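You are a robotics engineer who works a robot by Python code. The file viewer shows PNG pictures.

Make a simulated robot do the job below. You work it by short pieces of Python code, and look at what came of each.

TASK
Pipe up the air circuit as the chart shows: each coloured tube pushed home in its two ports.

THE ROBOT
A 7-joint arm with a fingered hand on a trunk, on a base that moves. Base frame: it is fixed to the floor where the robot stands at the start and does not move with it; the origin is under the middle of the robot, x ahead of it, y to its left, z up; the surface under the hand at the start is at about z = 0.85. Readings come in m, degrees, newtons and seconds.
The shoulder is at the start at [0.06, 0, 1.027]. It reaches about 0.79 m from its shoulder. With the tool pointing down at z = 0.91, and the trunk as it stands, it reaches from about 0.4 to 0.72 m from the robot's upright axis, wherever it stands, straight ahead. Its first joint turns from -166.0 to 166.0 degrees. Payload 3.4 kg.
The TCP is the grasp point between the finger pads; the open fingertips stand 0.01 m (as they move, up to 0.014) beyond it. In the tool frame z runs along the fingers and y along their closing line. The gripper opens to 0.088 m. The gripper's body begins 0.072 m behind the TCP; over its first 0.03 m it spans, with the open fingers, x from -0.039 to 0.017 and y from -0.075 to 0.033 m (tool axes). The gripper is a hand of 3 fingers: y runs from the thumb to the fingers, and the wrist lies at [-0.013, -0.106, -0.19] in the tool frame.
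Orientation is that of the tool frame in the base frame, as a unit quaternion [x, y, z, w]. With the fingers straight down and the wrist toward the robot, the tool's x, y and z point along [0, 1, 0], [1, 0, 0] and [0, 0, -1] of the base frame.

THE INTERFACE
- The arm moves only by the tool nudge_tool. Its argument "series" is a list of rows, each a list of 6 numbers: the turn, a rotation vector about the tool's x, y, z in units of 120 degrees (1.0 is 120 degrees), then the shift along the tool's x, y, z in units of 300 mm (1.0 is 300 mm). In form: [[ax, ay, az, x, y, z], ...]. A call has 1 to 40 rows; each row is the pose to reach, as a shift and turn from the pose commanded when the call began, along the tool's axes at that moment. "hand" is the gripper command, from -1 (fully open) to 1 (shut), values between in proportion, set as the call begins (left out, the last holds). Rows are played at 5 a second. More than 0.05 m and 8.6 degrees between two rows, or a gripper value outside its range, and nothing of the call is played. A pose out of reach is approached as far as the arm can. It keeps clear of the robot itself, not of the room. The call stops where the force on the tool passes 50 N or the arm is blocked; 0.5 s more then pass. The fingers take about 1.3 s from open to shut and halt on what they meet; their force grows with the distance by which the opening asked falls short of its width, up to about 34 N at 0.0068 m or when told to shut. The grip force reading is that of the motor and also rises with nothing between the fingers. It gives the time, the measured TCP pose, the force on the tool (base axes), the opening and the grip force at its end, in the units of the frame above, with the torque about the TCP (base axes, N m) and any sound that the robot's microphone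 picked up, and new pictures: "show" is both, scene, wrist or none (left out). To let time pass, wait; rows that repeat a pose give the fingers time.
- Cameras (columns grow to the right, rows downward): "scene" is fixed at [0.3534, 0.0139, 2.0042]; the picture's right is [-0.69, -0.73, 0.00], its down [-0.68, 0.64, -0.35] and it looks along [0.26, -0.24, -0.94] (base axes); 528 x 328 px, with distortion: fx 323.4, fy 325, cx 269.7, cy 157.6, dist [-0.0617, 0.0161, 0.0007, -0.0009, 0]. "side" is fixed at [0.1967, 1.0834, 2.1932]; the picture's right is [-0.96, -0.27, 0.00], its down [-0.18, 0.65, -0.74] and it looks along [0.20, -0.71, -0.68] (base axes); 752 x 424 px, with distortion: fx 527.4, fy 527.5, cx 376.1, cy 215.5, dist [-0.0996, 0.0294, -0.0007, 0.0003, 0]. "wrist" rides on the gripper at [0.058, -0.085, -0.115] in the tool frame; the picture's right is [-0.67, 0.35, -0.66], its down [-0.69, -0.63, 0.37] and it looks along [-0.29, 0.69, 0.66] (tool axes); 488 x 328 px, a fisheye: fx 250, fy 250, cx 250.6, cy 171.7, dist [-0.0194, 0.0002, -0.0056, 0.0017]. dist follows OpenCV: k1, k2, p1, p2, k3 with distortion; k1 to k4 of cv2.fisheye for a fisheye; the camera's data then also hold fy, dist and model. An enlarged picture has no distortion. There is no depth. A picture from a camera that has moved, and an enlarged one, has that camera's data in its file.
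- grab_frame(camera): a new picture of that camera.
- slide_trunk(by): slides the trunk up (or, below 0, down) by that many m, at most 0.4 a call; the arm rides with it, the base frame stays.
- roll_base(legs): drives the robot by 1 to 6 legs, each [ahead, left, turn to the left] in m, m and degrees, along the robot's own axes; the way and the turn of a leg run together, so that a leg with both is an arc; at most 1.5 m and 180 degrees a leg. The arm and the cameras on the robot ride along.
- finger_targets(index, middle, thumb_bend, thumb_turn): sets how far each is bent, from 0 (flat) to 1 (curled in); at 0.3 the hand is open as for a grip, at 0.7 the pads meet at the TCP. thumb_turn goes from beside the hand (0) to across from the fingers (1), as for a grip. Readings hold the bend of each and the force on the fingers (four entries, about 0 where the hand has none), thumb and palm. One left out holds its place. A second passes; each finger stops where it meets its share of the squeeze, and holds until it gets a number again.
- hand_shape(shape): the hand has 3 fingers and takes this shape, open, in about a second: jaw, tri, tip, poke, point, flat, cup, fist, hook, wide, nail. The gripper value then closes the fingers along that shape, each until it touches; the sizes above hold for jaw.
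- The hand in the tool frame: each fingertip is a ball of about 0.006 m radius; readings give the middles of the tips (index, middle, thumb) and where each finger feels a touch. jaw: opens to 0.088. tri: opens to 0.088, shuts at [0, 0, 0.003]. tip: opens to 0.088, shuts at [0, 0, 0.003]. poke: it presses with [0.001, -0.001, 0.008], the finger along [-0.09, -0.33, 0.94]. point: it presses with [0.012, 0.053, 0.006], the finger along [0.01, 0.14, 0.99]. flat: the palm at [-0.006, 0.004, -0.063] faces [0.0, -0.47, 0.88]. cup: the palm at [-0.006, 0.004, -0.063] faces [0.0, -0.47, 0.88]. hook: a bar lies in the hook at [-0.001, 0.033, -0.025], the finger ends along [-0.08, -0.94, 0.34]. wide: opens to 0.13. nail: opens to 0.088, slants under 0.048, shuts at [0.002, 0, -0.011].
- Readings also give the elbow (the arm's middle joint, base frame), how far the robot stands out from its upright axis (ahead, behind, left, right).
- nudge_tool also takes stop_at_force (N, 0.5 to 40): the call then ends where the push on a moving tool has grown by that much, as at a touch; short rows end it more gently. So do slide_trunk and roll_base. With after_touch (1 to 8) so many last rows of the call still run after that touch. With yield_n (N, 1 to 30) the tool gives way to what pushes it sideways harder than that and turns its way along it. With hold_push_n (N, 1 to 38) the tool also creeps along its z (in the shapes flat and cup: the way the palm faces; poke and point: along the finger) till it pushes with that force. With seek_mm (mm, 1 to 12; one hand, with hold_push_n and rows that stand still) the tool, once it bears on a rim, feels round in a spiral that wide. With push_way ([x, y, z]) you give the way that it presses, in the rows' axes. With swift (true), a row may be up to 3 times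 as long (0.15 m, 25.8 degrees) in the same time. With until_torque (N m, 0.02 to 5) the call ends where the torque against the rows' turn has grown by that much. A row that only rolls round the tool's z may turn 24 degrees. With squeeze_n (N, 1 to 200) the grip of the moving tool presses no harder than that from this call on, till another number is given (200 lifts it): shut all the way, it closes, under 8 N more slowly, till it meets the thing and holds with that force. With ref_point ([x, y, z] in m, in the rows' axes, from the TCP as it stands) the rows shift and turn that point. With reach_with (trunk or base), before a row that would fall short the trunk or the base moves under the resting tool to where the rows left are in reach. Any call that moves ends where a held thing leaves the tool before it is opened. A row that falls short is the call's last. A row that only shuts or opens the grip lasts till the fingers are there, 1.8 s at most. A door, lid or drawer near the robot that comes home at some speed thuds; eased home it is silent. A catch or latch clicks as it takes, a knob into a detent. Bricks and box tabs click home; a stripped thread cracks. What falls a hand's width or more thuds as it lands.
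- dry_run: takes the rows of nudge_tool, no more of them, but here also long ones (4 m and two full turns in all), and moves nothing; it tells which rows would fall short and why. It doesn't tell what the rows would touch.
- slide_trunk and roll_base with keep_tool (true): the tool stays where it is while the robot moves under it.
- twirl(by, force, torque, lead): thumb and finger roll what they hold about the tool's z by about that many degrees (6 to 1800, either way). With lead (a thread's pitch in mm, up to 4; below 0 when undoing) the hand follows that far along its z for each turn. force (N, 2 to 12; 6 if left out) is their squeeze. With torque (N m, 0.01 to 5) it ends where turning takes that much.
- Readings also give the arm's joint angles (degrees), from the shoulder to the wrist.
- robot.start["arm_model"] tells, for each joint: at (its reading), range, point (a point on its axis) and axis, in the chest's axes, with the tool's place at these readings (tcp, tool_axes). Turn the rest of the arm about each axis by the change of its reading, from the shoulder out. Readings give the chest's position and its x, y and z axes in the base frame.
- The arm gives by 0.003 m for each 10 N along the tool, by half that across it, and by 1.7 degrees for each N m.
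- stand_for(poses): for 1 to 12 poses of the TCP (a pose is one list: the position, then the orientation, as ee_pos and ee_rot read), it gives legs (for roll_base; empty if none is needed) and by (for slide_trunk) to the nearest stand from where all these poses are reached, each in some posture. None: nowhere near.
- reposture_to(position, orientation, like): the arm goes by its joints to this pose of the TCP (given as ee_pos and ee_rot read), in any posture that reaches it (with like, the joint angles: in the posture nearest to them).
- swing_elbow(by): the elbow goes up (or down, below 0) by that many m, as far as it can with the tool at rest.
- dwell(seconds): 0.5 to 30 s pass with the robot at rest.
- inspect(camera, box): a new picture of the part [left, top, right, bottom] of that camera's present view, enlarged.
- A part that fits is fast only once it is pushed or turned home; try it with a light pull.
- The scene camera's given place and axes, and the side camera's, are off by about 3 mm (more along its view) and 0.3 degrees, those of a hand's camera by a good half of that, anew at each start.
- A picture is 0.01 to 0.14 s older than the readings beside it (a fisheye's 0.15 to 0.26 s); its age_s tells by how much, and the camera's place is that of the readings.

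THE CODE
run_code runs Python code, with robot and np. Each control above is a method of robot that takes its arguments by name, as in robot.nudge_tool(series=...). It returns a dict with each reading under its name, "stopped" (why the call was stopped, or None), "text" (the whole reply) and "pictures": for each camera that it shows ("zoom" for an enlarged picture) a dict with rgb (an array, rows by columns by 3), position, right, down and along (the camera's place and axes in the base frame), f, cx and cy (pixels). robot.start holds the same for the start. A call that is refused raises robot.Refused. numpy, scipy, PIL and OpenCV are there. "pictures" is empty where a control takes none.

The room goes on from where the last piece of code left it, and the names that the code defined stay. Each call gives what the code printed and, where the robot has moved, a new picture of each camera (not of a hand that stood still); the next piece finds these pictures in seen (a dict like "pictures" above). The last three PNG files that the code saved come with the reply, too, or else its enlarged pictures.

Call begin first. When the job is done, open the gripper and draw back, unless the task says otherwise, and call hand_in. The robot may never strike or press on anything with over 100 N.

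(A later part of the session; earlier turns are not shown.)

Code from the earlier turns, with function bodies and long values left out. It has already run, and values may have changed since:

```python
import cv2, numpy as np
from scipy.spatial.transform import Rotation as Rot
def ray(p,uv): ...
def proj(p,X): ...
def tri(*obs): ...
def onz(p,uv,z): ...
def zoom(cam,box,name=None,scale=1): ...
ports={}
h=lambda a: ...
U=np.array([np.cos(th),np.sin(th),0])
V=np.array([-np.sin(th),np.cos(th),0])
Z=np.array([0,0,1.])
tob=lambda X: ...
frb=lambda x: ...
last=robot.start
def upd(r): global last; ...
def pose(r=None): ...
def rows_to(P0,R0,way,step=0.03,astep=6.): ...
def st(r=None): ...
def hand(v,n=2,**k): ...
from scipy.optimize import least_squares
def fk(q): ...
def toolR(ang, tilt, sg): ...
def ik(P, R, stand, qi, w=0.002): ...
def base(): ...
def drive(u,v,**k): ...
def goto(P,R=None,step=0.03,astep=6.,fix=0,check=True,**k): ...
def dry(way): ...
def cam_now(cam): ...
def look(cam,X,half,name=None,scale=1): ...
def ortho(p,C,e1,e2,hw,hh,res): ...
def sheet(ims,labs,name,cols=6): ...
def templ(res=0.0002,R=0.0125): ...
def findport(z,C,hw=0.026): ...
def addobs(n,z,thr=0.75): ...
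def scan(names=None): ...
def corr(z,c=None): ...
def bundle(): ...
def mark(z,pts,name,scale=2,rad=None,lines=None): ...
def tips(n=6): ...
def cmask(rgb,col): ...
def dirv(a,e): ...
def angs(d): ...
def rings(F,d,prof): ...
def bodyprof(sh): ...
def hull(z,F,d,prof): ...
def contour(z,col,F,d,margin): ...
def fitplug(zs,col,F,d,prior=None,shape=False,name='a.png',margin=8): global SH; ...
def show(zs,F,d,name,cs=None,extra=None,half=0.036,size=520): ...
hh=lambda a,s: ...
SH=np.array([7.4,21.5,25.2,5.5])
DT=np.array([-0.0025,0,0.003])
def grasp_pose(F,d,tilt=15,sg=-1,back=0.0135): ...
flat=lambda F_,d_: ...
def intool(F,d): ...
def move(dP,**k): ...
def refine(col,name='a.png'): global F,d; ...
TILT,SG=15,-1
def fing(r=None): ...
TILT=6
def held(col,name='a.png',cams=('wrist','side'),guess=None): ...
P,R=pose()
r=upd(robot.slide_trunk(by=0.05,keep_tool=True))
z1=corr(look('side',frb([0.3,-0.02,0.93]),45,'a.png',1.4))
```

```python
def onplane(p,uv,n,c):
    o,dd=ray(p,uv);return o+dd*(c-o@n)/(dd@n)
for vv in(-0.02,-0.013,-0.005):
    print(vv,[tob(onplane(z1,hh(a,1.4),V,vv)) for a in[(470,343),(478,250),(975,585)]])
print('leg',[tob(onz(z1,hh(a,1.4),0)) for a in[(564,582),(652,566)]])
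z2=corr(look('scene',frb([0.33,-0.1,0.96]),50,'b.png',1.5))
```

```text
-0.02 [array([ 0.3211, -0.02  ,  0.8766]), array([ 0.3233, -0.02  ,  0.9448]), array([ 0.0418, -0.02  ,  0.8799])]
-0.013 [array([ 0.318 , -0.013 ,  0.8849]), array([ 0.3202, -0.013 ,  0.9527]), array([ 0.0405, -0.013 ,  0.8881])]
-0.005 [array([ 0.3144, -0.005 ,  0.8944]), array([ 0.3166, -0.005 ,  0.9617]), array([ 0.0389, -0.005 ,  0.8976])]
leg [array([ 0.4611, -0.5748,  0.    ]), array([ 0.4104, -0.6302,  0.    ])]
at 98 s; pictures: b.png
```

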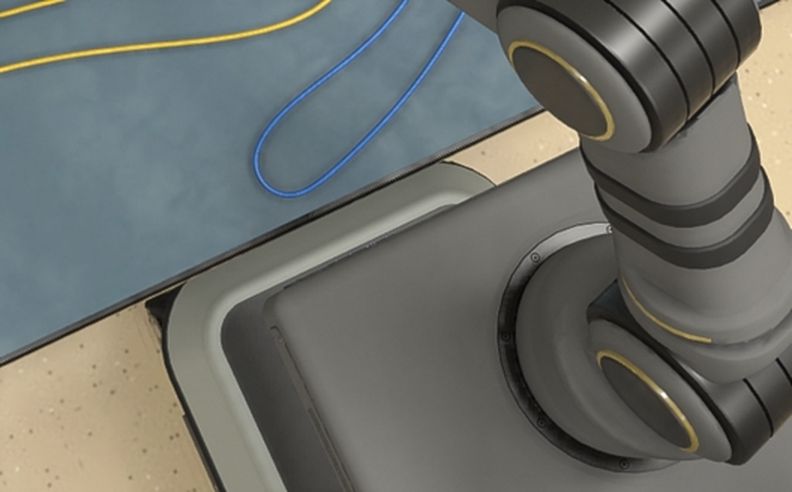

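```python
drive(0.205,-0.26,keep_tool=True);st()
def port_pose(n,gap,Ft=None,dt=None):
    R=toolR(0,TILT,SG)
    if Ft is None:
        t=np.radians(TILT);dt=np.array([SG*np.cos(t),0,np.sin(t)]);Ft=DT+[0,-0.0027,0]+dt*0.0135
    dw=R@dt;ax=np.cross(dw,U);R=Rot.from_rotvec(ax/max(1e-9,np.linalg.norm(ax))*np.arcsin(np.linalg.norm(ax))).as_matrix()@R
    return ports[n]-U*(gap+0.014)-R@Ft,R
Pp,Rp=port_pose('PUSH',-0.016)
print(dry([(frb([0.68,-0.2,0.92]),toolR(-40,TILT,SG)),(frb([0.72,-0.274,0.9]),Rp),(Pp,Rp)]))
goto(frb([0.66,-0.20,0.92]),toolR(-45,TILT,SG),step=0.012,astep=4);st();fing()
```

```text
base [ 0.2027 -0.2612  0.29  ] None
t 100.3 uvz [ 0.6903 -0.0514  0.9262] F(uvz) [-0.7 -0.  -0.6] w 0.0074 gf 13.2 stop None
every row is in reach
fingertips at the last pose, as now bent (base frame): [[0.675, -0.515, 0.892], [0.686, -0.52, 0.894], [0.674, -0.538, 0.894]]
t 103.5 uvz [ 0.6607 -0.2012  0.9201] F(uvz) [ 1.   0.8 -0.7] w 0.0084 gf 9.6 stop None
w 0.0084 gf 9.6 ff [2.6, 5.5, 0.0, 0.0, 8.3, 0.0] tips [[0.0081, 0.0076, 0.0032], [-0.0095, 0.0088, 0.0043], [0.0004, -0.0118, 0.0017]] touch [[0.0082, 0.007, 0.0033], [-0.0081, 0.0044, 0.004], [-0.0002, -0.0078, 0.0029]]
at 103 s; pictures: scene, wrist, side
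```

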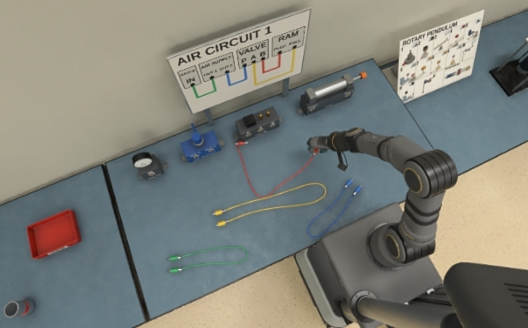

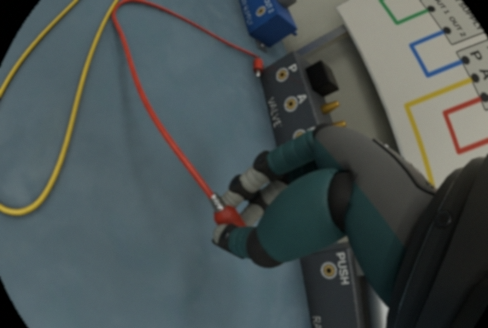

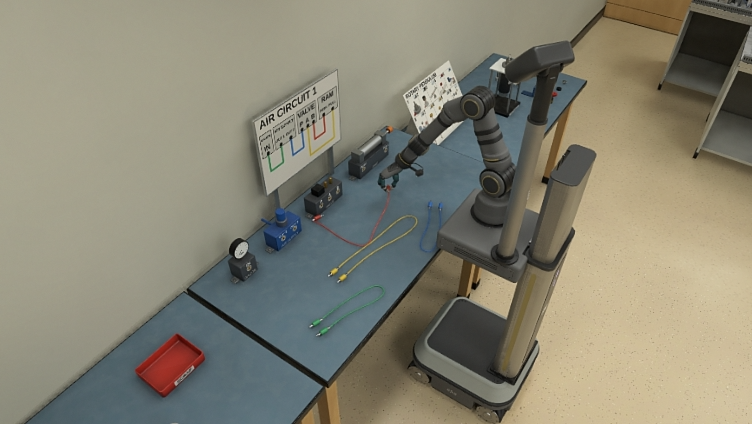

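```python
upd(robot.dwell(seconds=1));fing()
P,R=pose()
wa=corr(look('wrist',P,45,'a.png',1.5))
sa=corr(look('side',P,12,'b.png',1.3))
ca=corr(look('scene',frb([0.8,0.02,0.86]),20,'c.png',1.5))
```

```text
w 0.0081 gf 9.9 ff [2.5, 6.3, 0.1, 0.1, 8.5, 0.0] tips [[0.0081, 0.0076, 0.0032], [-0.0067, 0.0084, 0.0031], [-0.0015, -0.0119, 0.0026]] touch [[0.0076, 0.006, 0.0024], [-0.0076, 0.0058, 0.0049], [-0.0009, -0.0075, 0.0034]]
at 104 s; pictures: scene, wrist, side, a.png, b.png, c.png
```

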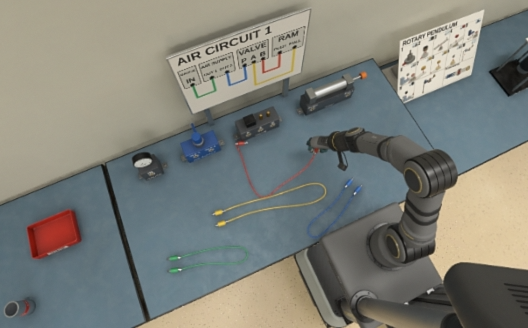

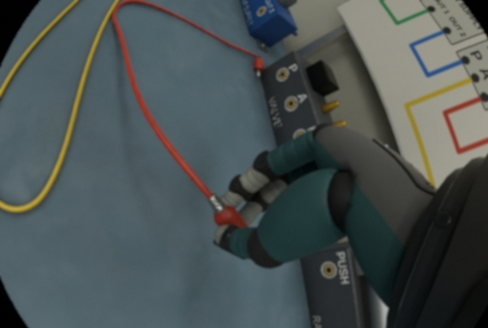

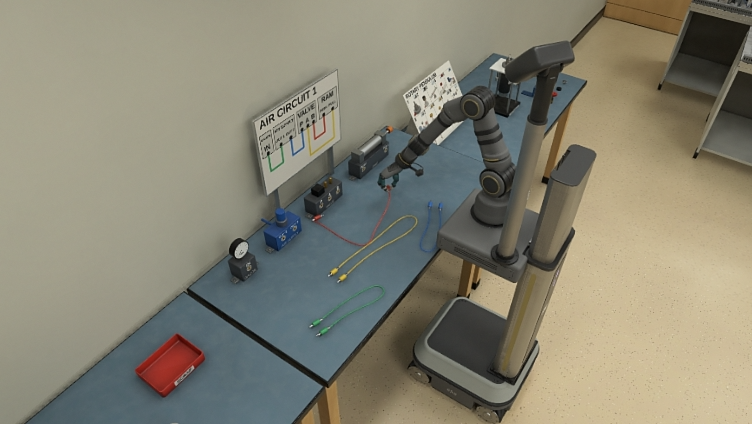

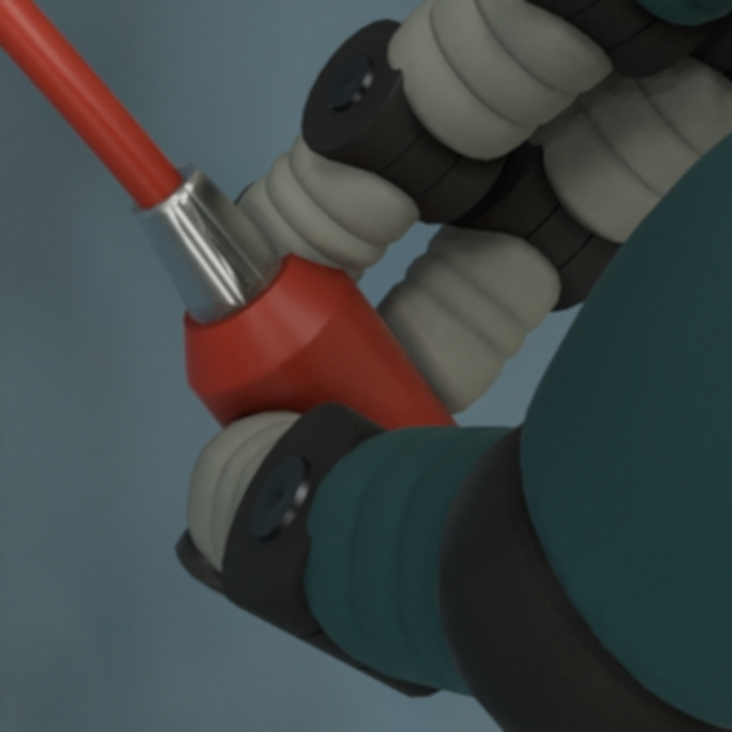

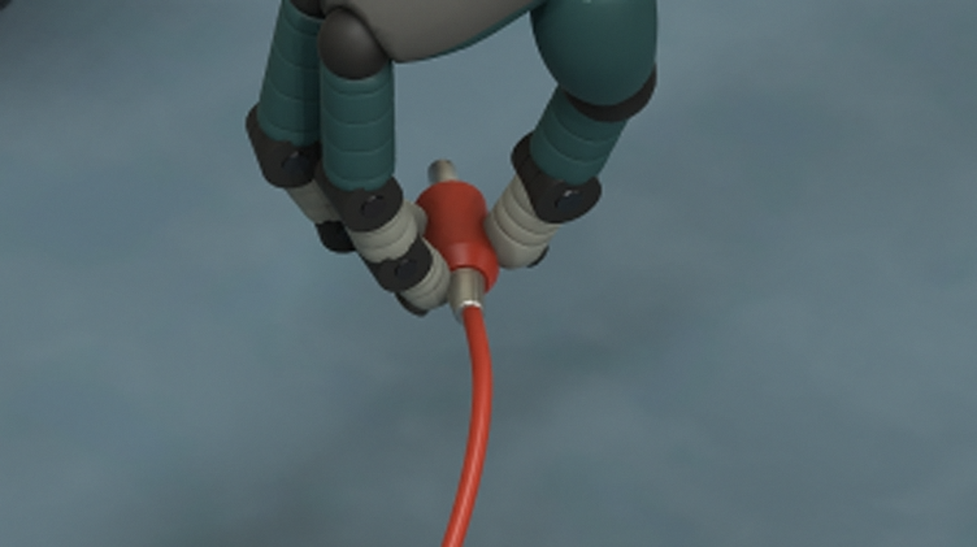

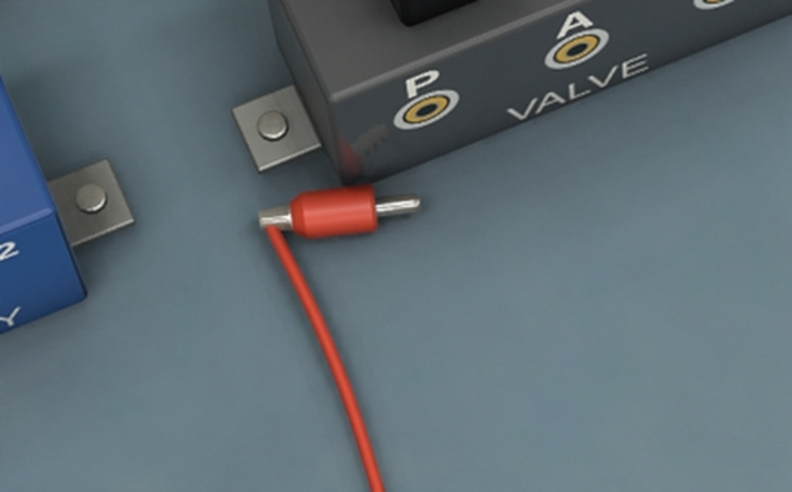

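```python
goto(frb([0.56,-0.32,0.915]),toolR(-70,TILT,SG),step=0.015,astep=4);st();fing()
ca=corr(look('scene',frb([0.7,-0.1,0.86]),70,'b.png',1.5))
```

```text
!! goto: stopped None err 0.0341 5.4 [17.0, 7.2, -2.3, 146.4, -78.3, -22.0, 36.9]
t 107.5 uvz [ 0.5818 -0.2939  0.9178] F(uvz) [ 0.5  0.6 -0.5] w 0.0087 gf 9.5 stop None
w 0.0087 gf 9.5 ff [2.6, 7.1, 0.0, 0.0, 9.3, 0.1] tips [[0.0081, 0.0076, 0.0032], [-0.0067, 0.0084, 0.0031], [-0.0003, -0.0119, 0.0021]] touch [[0.0085, 0.0059, 0.0021], [-0.0065, 0.0062, 0.0042], [-0.001, -0.0077, 0.0023]]
at 107 s; pictures: scene, wrist, side, b.png
```

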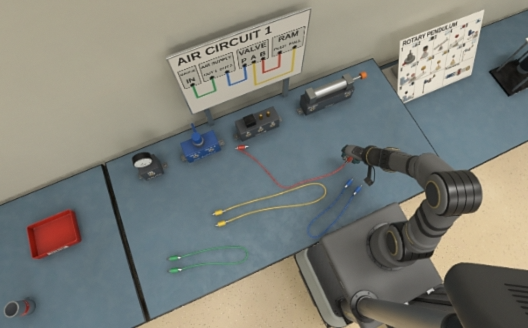

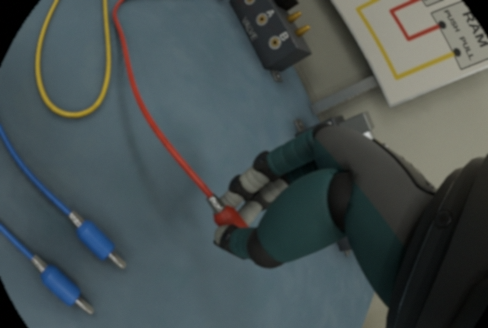

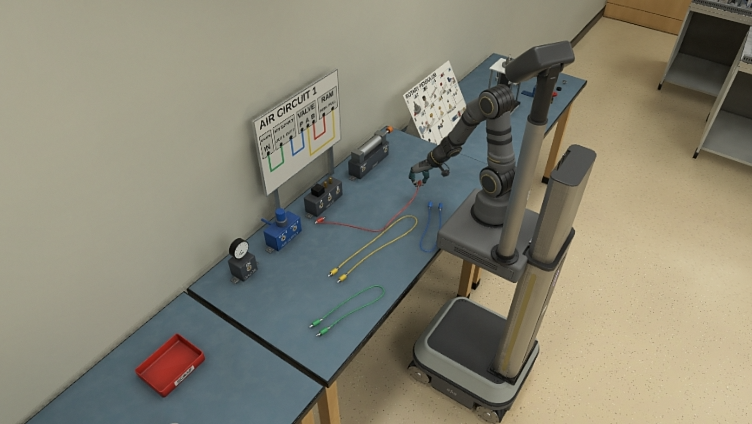

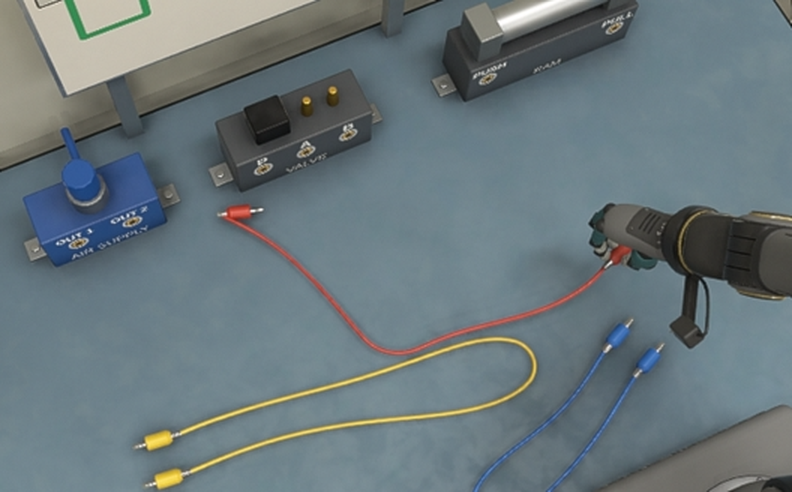

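```python
goto(frb([0.60,-0.31,0.917]),toolR(-55,TILT,SG),step=0.015,astep=4)
goto(frb([0.55,-0.41,0.915]),toolR(-40,TILT,SG),step=0.012,astep=4);st();fing()
ca=corr(look('scene',frb([0.7,-0.15,0.86]),70,'b.png',1.5))
```

```text
t 111.1 uvz [ 0.55   -0.4128  0.9135] F(uvz) [ 0.2  0.3 -0.9] w 0.0084 gf 10.1 stop None
w 0.0084 gf 10.1 ff [2.7, 7.1, 0.0, 0.0, 9.3, 0.0] tips [[0.0081, 0.0076, 0.0032], [-0.0055, 0.0091, 0.0035], [0.0008, -0.0126, 0.0012]] touch [[0.008, 0.0058, 0.0024], [-0.0057, 0.0054, 0.0041], [0.0008, -0.0079, 0.0031]]
at 111 s; pictures: scene, wrist, side, b.png
```

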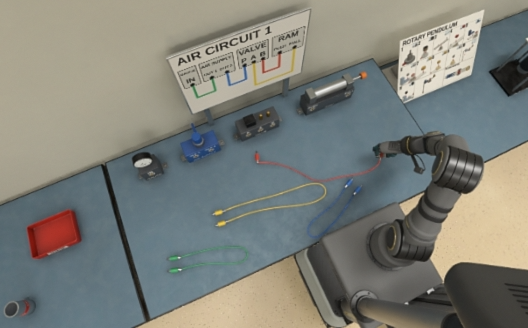

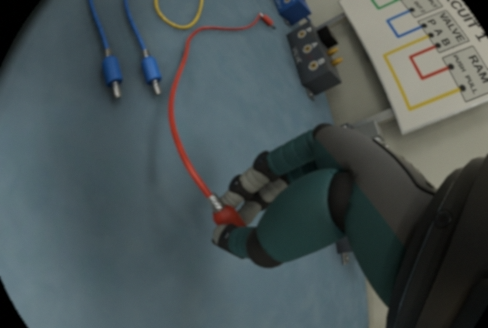

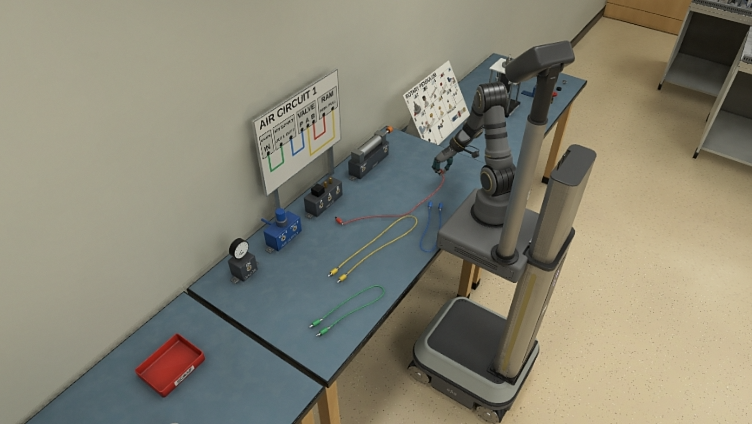

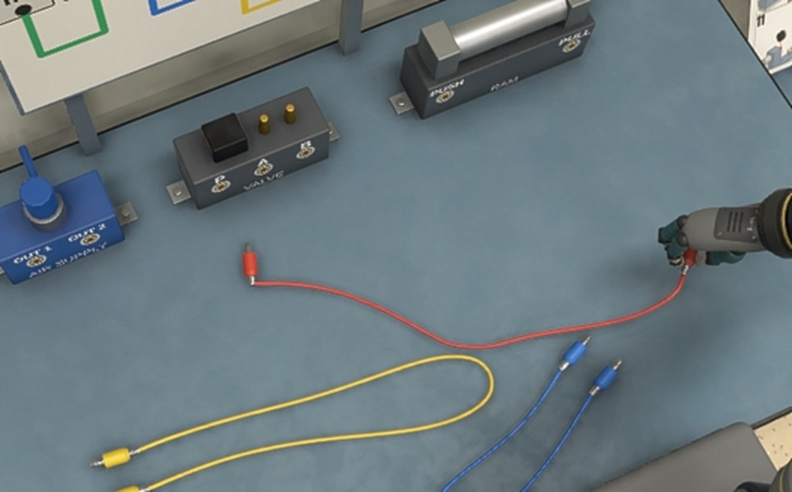

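```python
Pp,Rp=port_pose('PUSH',0.025)
goto(frb([0.68,-0.35,0.91]),toolR(-15,TILT,SG),step=0.015,astep=4)
goto(Pp,Rp,step=0.012,astep=4);upd(robot.dwell(seconds=0.7));st();fing()
P,R=pose()
wa=corr(look('wrist',P,45,'a.png',1.5))
sa=corr(look('side',P+U*0.02,12,'b.png',1.5))
ca=corr(look('scene',P+U*0.02,12,'c.png',2))
```

```text
t 117.4 uvz [ 0.7722 -0.2706  0.8951] F(uvz) [0.8 0.3 0.1] w 0.0084 gf 10.0 stop None
w 0.0084 gf 10.0 ff [2.6, 7.1, 0.0, 0.0, 9.2, 0.0] tips [[0.0081, 0.0076, 0.0032], [-0.0055, 0.0091, 0.0035], [0.0008, -0.0126, 0.0012]] touch [[0.0078, 0.006, 0.0032], [-0.0066, 0.0051, 0.0032], [-0.0004, -0.0084, 0.0018]]
at 117 s; pictures: scene, wrist, side, a.png, b.png, c.png
```

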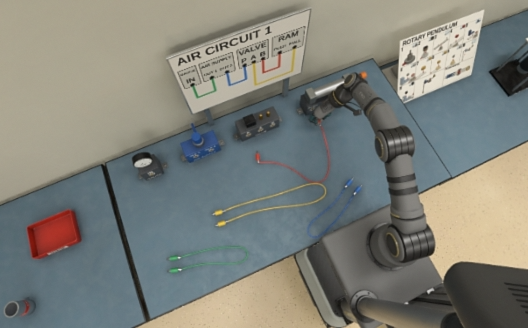

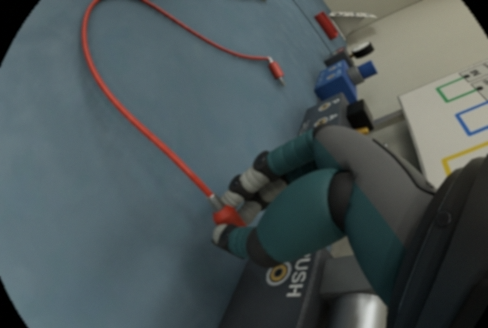

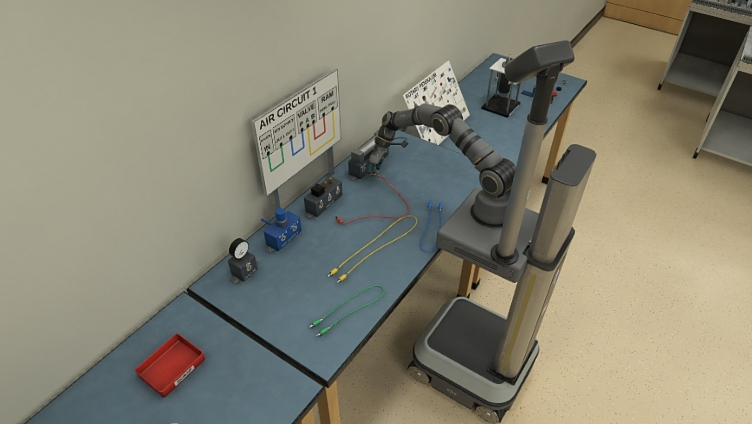

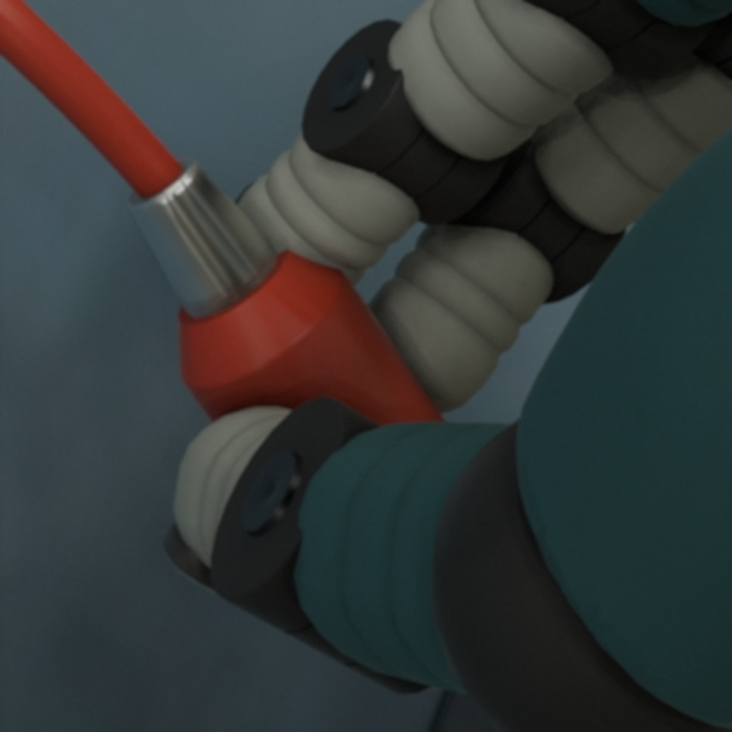

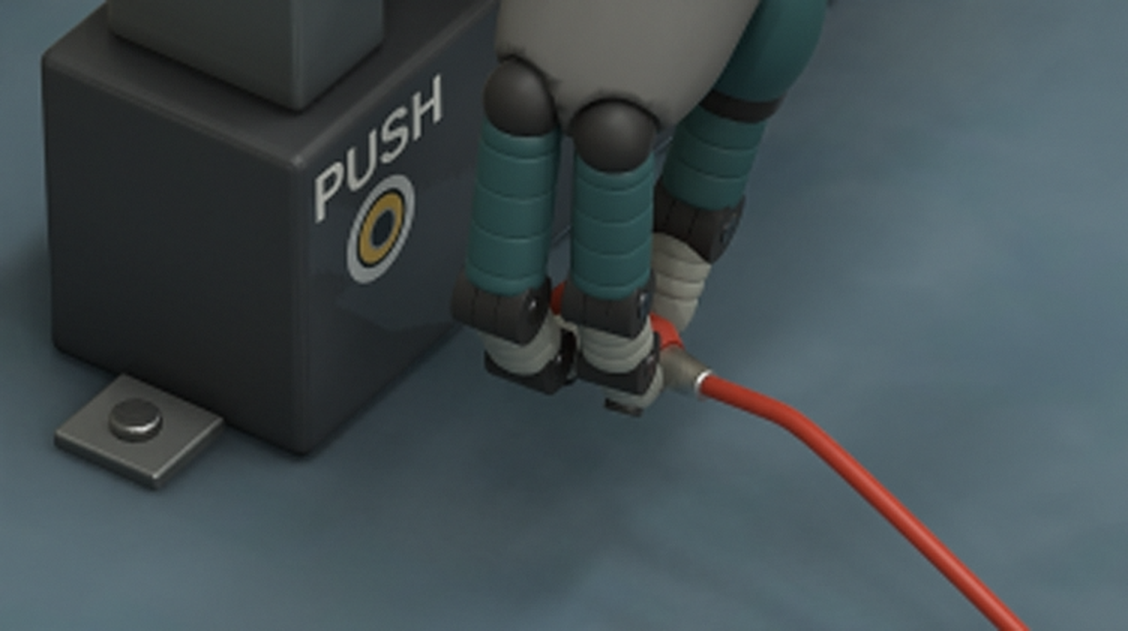

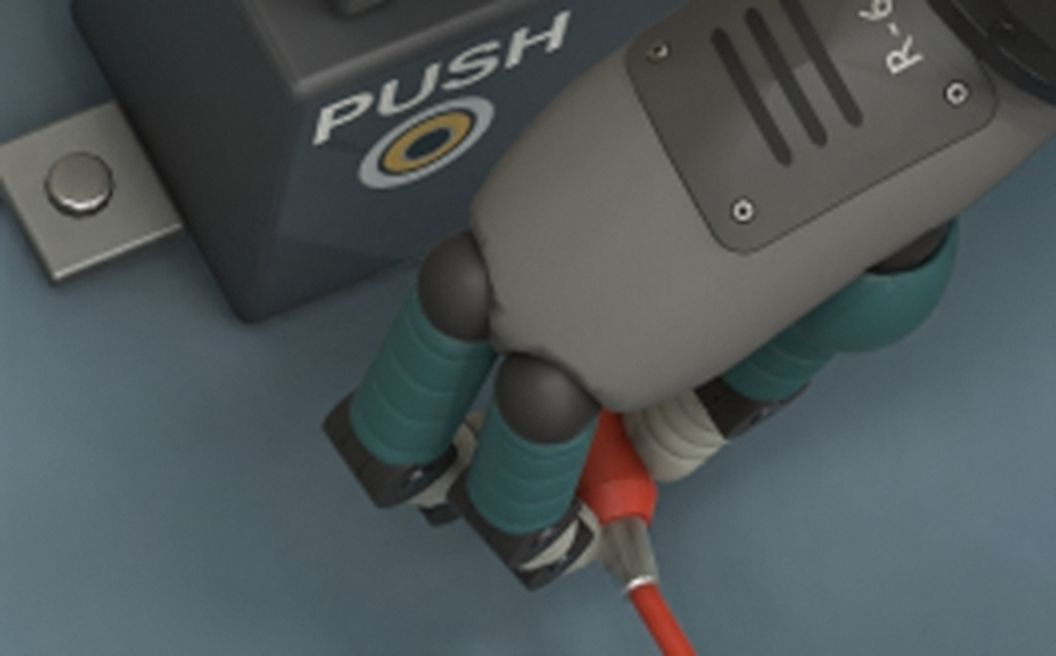

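```python
print(last['joint angles'])
V0=[wa,sa,ca]
goto(frb([0.73,-0.25,0.90]),toolR(0,TILT,SG),step=0.015)
Rv=toolR(45,TILT,SG)
print(dry([(frb([0.71,-0.22,0.905]),Rv)]))
goto(frb([0.71,-0.22,0.905]),Rv,step=0.015,astep=4);upd(robot.dwell(seconds=0.7));st();fing();print(last['joint angles'])
P,R=pose()
wa=corr(look('wrist',P,45,'a.png',1.5))
sa=corr(look('side',P,12,'b.png',1.5))
ca=corr(look('scene',P,12,'c.png',2))
```

```text
[11.0, 58.0, -4.9, 65.5, -134.5, -68.9, 52.8]
every row is in reach
fingertips at the last pose, as now bent (base frame): [[0.584, -0.441, 0.902], [0.596, -0.433, 0.904], [0.599, -0.455, 0.904]]
t 123.0 uvz [ 0.7083 -0.2215  0.9059] F(uvz) [ 0.2  0.7 -0.4] w 0.0084 gf 9.9 stop None
w 0.0084 gf 9.9 ff [2.3, 6.3, 0.1, 0.0, 9.0, 0.0] tips [[0.0081, 0.0076, 0.0032], [-0.009, 0.0074, 0.0031], [-0.0001, -0.0116, 0.0018]] touch [[0.0081, 0.0057, 0.0025], [-0.0067, 0.0052, 0.004], [-0.0009, -0.0078, 0.0029]]
[0.3, 56.4, -8.3, 66.0, -147.2, -87.2, 26.0]
at 123 s; pictures: scene, wrist, side, a.png, b.png, c.png
```

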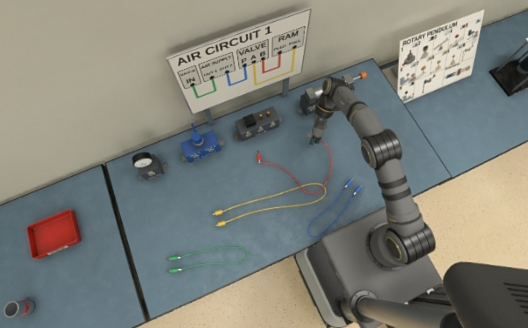

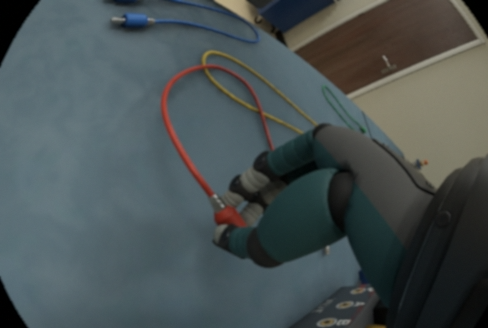

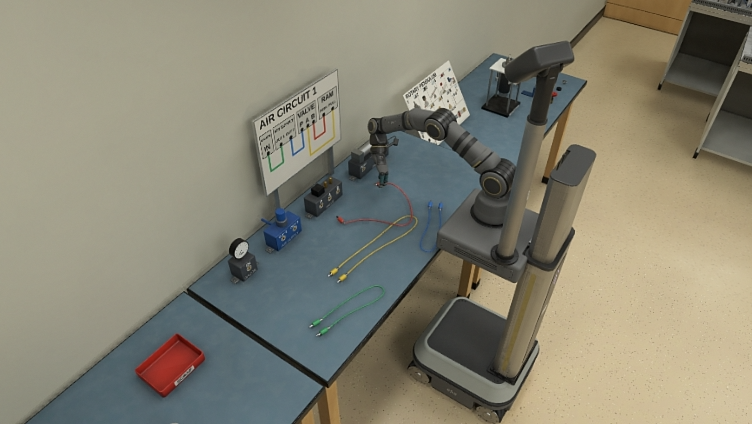

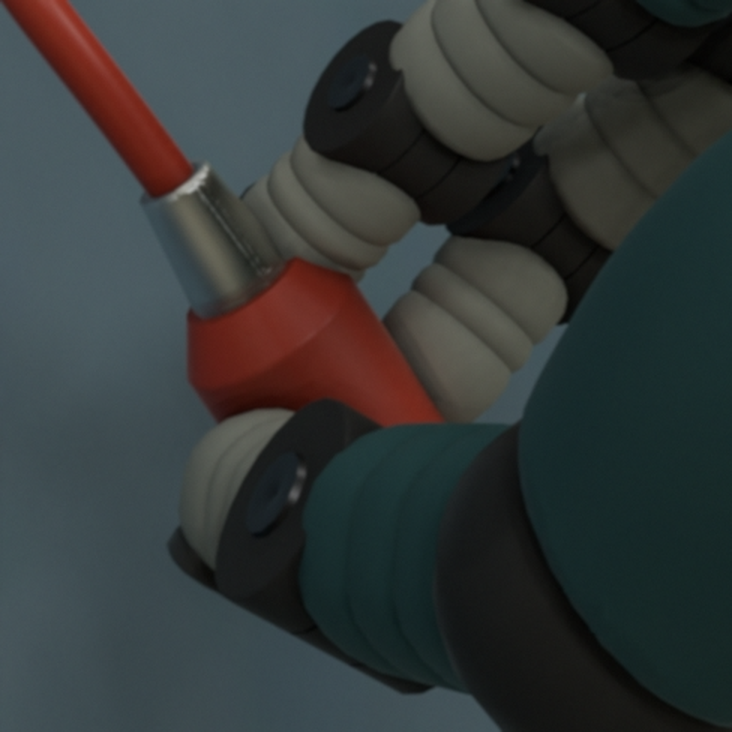

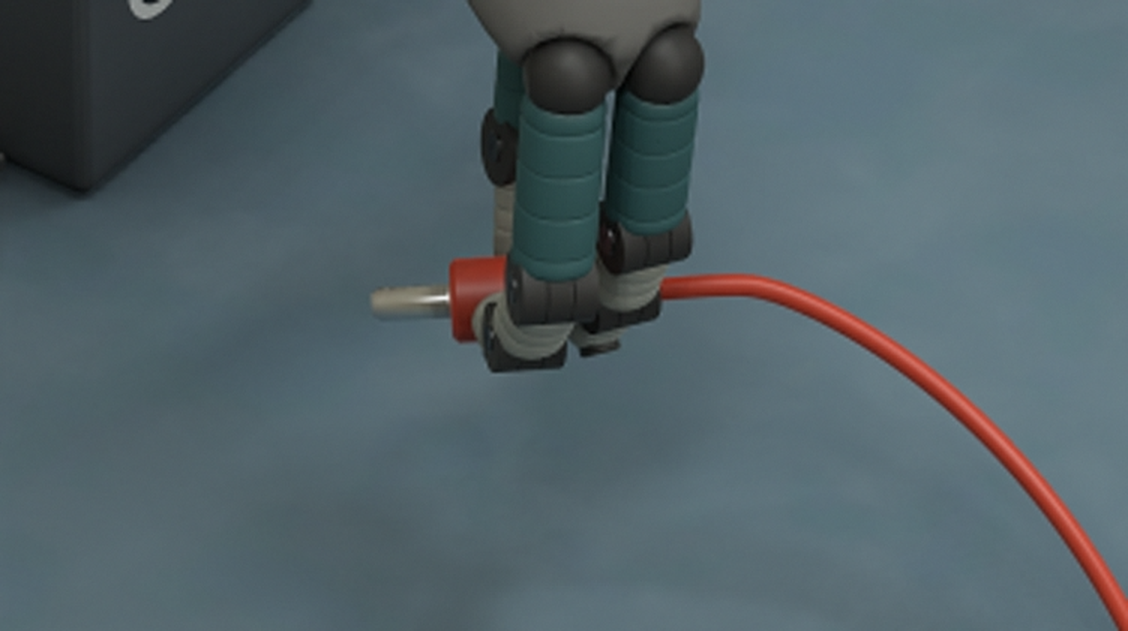

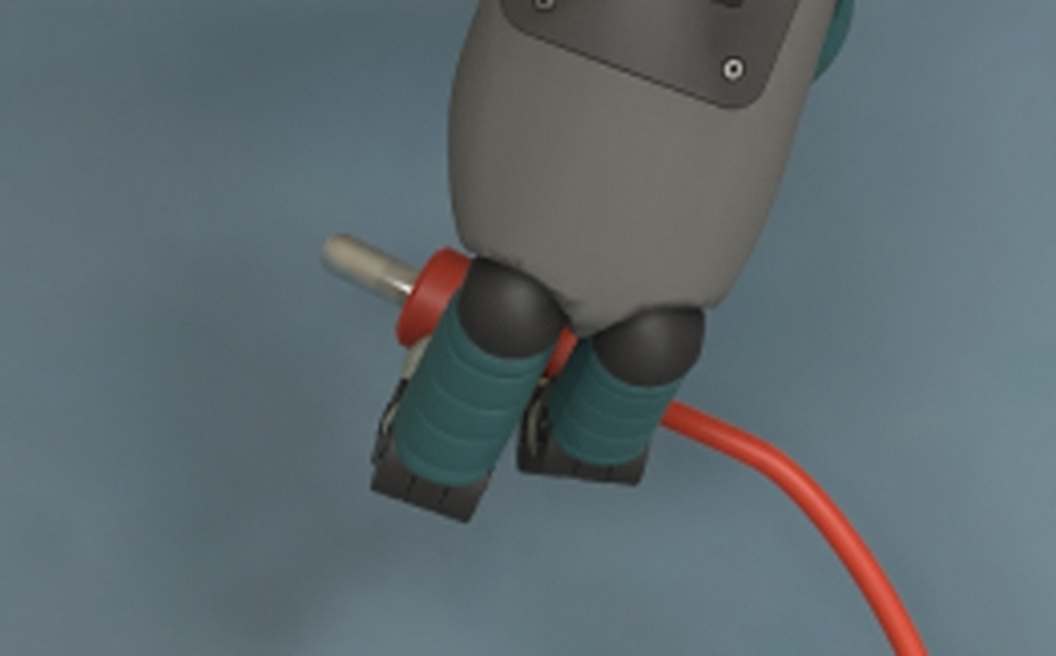

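```python
def thumb_mask(z,c):
    # contour points that lie on the thumb's outline in the wrist picture
    P,R=z['pose'];t=np.array(z.get('tips',last['fingertips']))[2]+DT*[1,1,0]
    caps=[(t,0.0075),(t+[0,-0.004,-0.006],0.0085),(t+[0,-0.008,-0.013],0.0095),(t+[0,-0.012,-0.022],0.0095),(t+[0,-0.016,-0.032],0.011),(t+[0,-0.018,-0.042],0.014)]
    bad=np.zeros(len(c),bool)
    for p,r in caps:
        X=P+R@p;bad|=np.linalg.norm(c-proj(z,X),axis=1)<r*z['f']/np.linalg.norm(X-z['position'])
    return bad
def fit2(zs,col,F,d,pts=(),use=(),prior=None,name='a.png',soff=1.5,extra=None):
    # pts: (view index, s in mm, pixel); use: views whose colour outline is used; wrist view may be offset
    x=np.r_[tob(F)*1000,angs(d),0,0,0];x0=x.copy()
    def views(x):
        o=[]
        for z in zs:
            if z['cam']=='wrist': z=dict(z);z['position']=z['position']+frb(x[5:]/1000)
            o.append(z)
        return o
    for mg,fs in[(5,1.),(2,0.4),(1.2,0.2)]:
        vs=views(x);cs=[]
        for i,z in enumerate(vs):
            c=contour(z,col,frb(x[:3]/1000),dirv(*x[3:5]),mg) if i in use else np.zeros((0,2))
            if z['cam']=='wrist' and len(c): c=c[~thumb_mask(zs[i],c)]
            cs.append(c)
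        def res(x):
            F_=frb(x[:3]/1000);d_=dirv(*x[3:5]);o=[];vs=views(x)
            for z,c in zip(vs,cs):
                if len(c)==0: continue
                q,H=hull(z,F_,d_,bodyprof(SH));k=z['f']/np.linalg.norm(F_-z['position'])/1000
                e=(c@H.equations[:,:2].T+H.equations[:,2]).max(1)/k
                e=np.where(e<0,-fs*np.sqrt(1-np.exp(-(e/fs)**2)),np.sqrt(2*fs*fs*(np.sqrt(1+(e/fs)**2)-1)))
                o.append(e*(1.5 if z['cam']=='wrist' else 0.6))
            for i,s,uv in pts:
                z=vs[i];k=z['f']/np.linalg.norm(F_-z['position'])/1000
                o.append((proj(z,F_+d_*s/1000)-uv)/k*[1,1]/0.3)
            o.append((x[:5]-x0[:5])*0.02);o.append(x[5:]/soff)
            if prior: o.append(prior(F_-frb(x[5:]/1000),d_))
            return np.concatenate(o)
        x=least_squares(res,x,max_nfev=40).x
    F=frb(x[:3]/1000);d=dirv(*x[3:5]);off=frb(x[5:]/1000)
    if name: show(views(x),F,d,name,cs,extra)
    P,R=zs[0]['pose']
    print('F',tob(F),'ang',angs(d).round(1),'off',x[5:].round(1),'tool',R.T@(F-off-P),R.T@d)
    return F,d,off
tip,e=tri((sa,hh((371,303),1.5)),(ca,hh((323,246),2)));fc,e2=tri((sa,hh((451,301),1.5)),(ca,hh((418,296),2)))
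print(tob(tip),e,tob(fc),e2,np.linalg.norm(tip-fc))
d=R@np.array([-0.99,0,0.1])
F,d,off=fit2([wa,sa,ca],'red',fc,d,[(1,14,hh((371,303),1.5)),(2,14,hh((323,246),2)),(0,-35.5,hh((172,182),1.5))],use=(0,1,2))
```

```text
[ 0.7323 -0.2048  0.9043] [0. 0.] [ 0.7205 -0.2131  0.9046] [0.0003 0.0003] 0.014418045810502612
F [ 0.721  -0.213   0.9048] ang [35.6 -2.1] off [-0.3  0.3  0.7] tool [-0.0147 -0.0034  0.0034] [-0.9763 -0.1682  0.1364]
at 123 s; pictures: a.png
```

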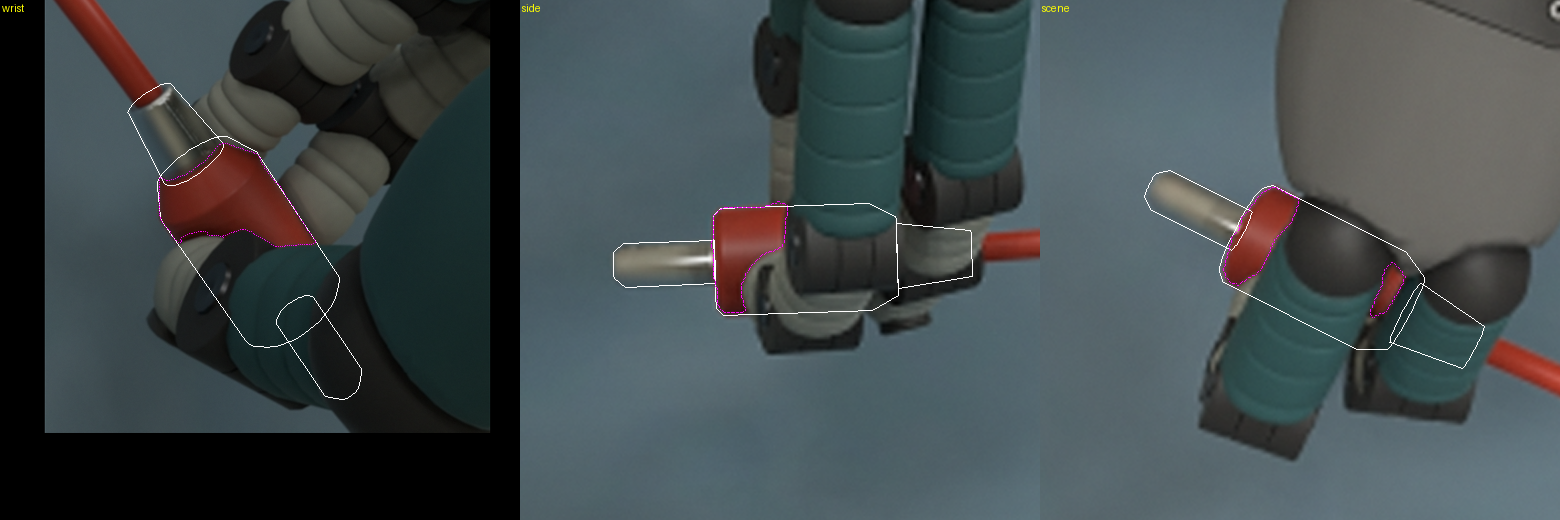

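```python
P,R=pose();Ft,dt=R.T@(F-off-P),R.T@d
Pp,Rp=port_pose('PUSH',0.008,Ft,dt)
goto(frb([0.71,-0.25,0.90]),Rp,step=0.015,astep=4)
drive(0.222,-0.29,keep_tool=True)
print(dry([port_pose('PUSH',-0.016,Ft,dt)]))
goto(Pp-U*0.025,Rp,step=0.012,fix=1);upd(robot.dwell(seconds=0.7));st();fing();print(last['joint angles'])
z=look('wrist',ports['PUSH'],35);s,X,uv=findport(corr(z),ports['PUSH']);print(s,X is not None and tob(X-ports['PUSH']))
P,R=pose()
wa=corr(look('wrist',P,45,'a.png',1.5))
sa=corr(look('side',P+U*0.02,12,'b.png',1.5))
ca=corr(look('scene',P+U*0.02,12,'c.png',2))
```

```text
base [ 0.2227 -0.2882  0.39  ] None
every row is in reach
fingertips at the last pose, as now bent (base frame): [[0.672, -0.52, 0.891], [0.688, -0.521, 0.893], [0.677, -0.541, 0.893]]
t 129.9 uvz [ 0.7647 -0.274   0.8946] F(uvz) [-0.4 -1.1  0.2] w 0.0094 gf 10.2 stop None
w 0.0094 gf 10.2 ff [2.4, 6.4, 0.0, 0.0, 8.8, 0.1] tips [[0.0081, 0.0076, 0.0032], [-0.0077, 0.0092, 0.0033], [0.0002, -0.0121, 0.0026]] touch [[0.0085, 0.0063, 0.0022], [-0.0071, 0.0048, 0.0033], [-0.0009, -0.0078, 0.002]]
[3.8, 54.0, -11.5, 73.5, -130.3, -71.2, 41.6]
0.9489735960960388 [ 0.     -0.0004 -0.0001]
at 130 s; pictures: scene, wrist, side, a.png, b.png, c.png
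```

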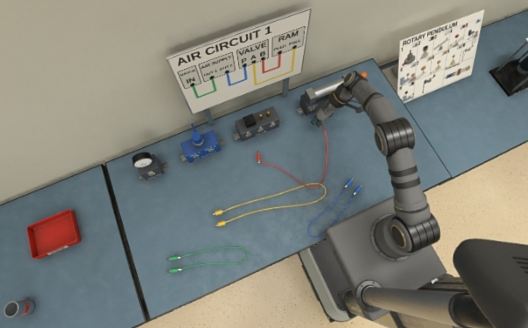

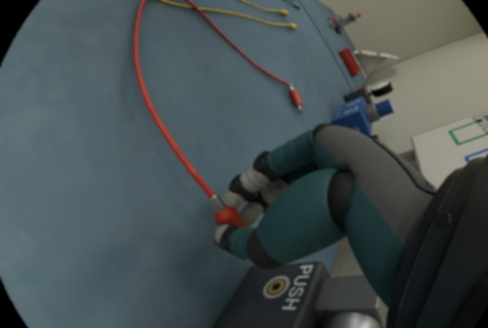

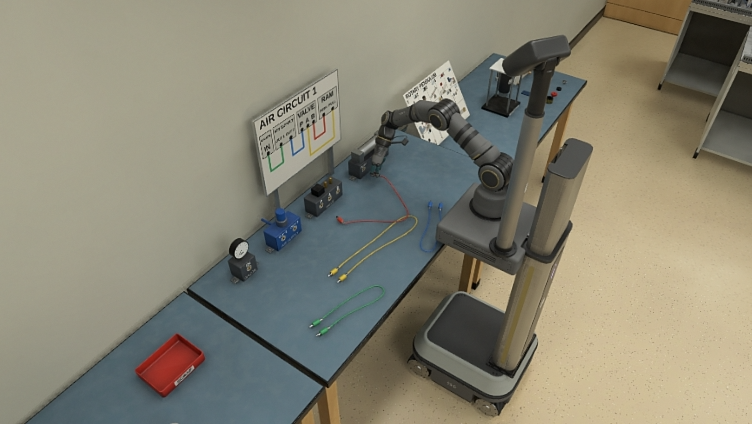

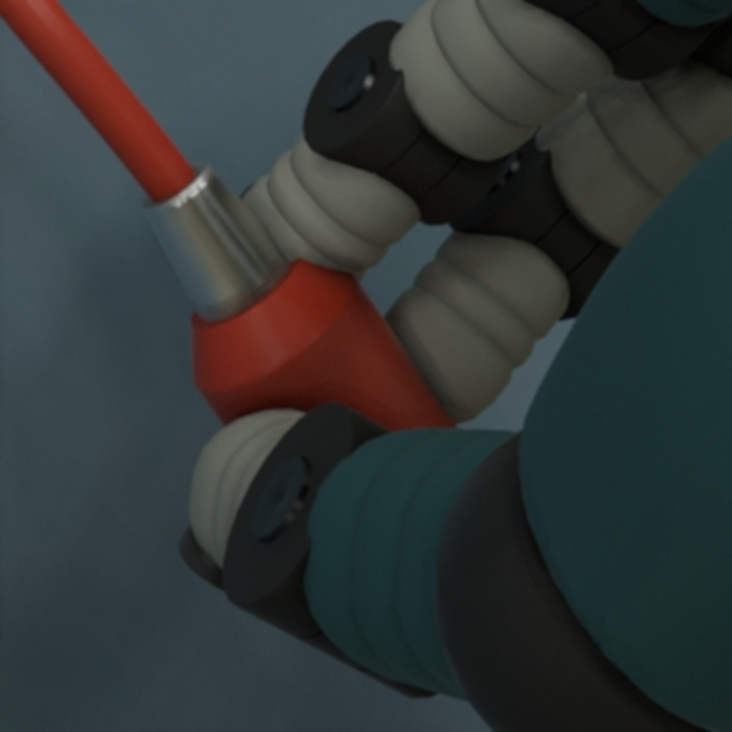

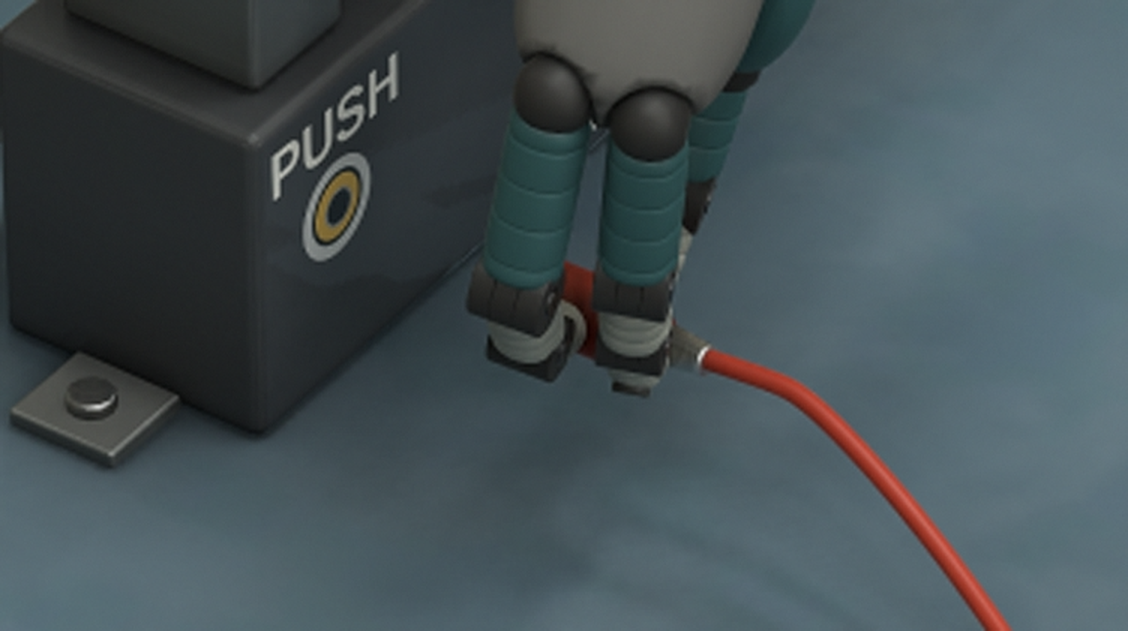

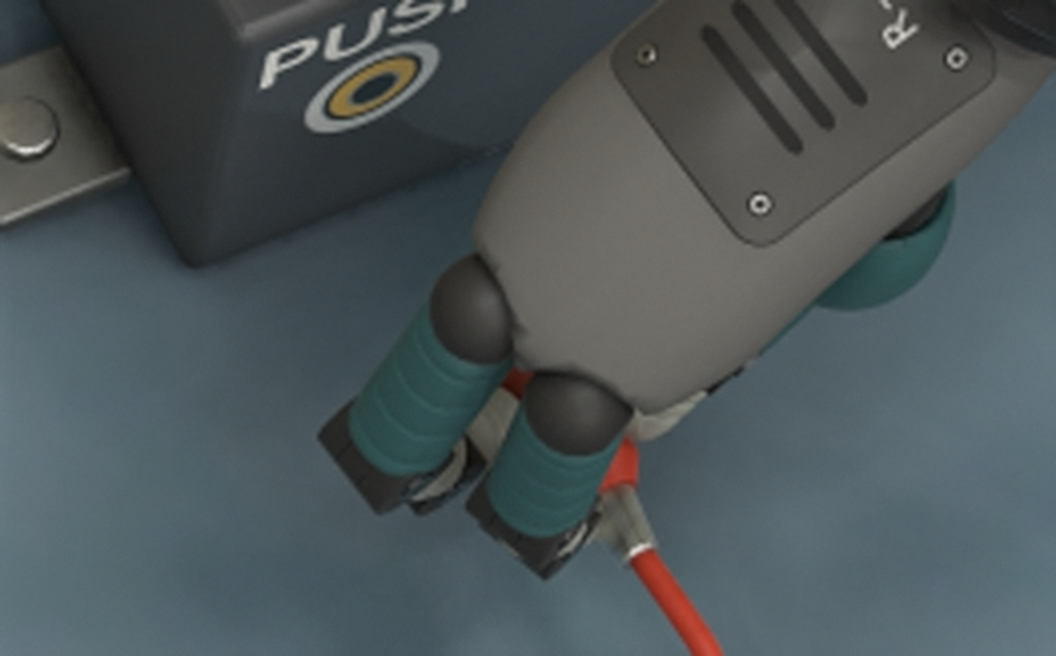

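```python
def axis_line(n): return [np.array([ports[n],ports[n]-U*0.1])]
def report(n,F,d):
    t=tob(F+d*0.014-ports[n])*1000;print('pin tip vs port (u,v,z mm)',t.round(1),'ang',angs(d).round(1));return t
pr=lambda F_,d_:np.r_[(R.T@d_-dt)*57/1.0,(R.T@(F_-P)-Ft)*1000/1.0]
F,d,off=fit2([wa,sa,ca],'red',P+R@Ft,R@dt,[(1,-35.5,hh((703,357),1.5)),(2,-35.5,hh((640,552),2)),(0,-35.5,hh((177,186),1.5))],use=(0,1,2),prior=pr,extra=axis_line('PUSH'))
t=report('PUSH',F,d);report('PUSH',F-off,d)
```

```text
F [ 0.7819 -0.2745  0.8945] ang [ 0.6 -0.4] off [ 0.7 -0.6  0.1] tool [-0.016  -0.0028  0.0024] [-0.9768 -0.1635  0.1386]
pin tip vs port (u,v,z mm) [-31.8  -0.4   0.7] ang [ 0.6 -0.4]
pin tip vs port (u,v,z mm) [-32.5   0.2   0.6] ang [ 0.6 -0.4]
at 130 s; pictures: a.png
```

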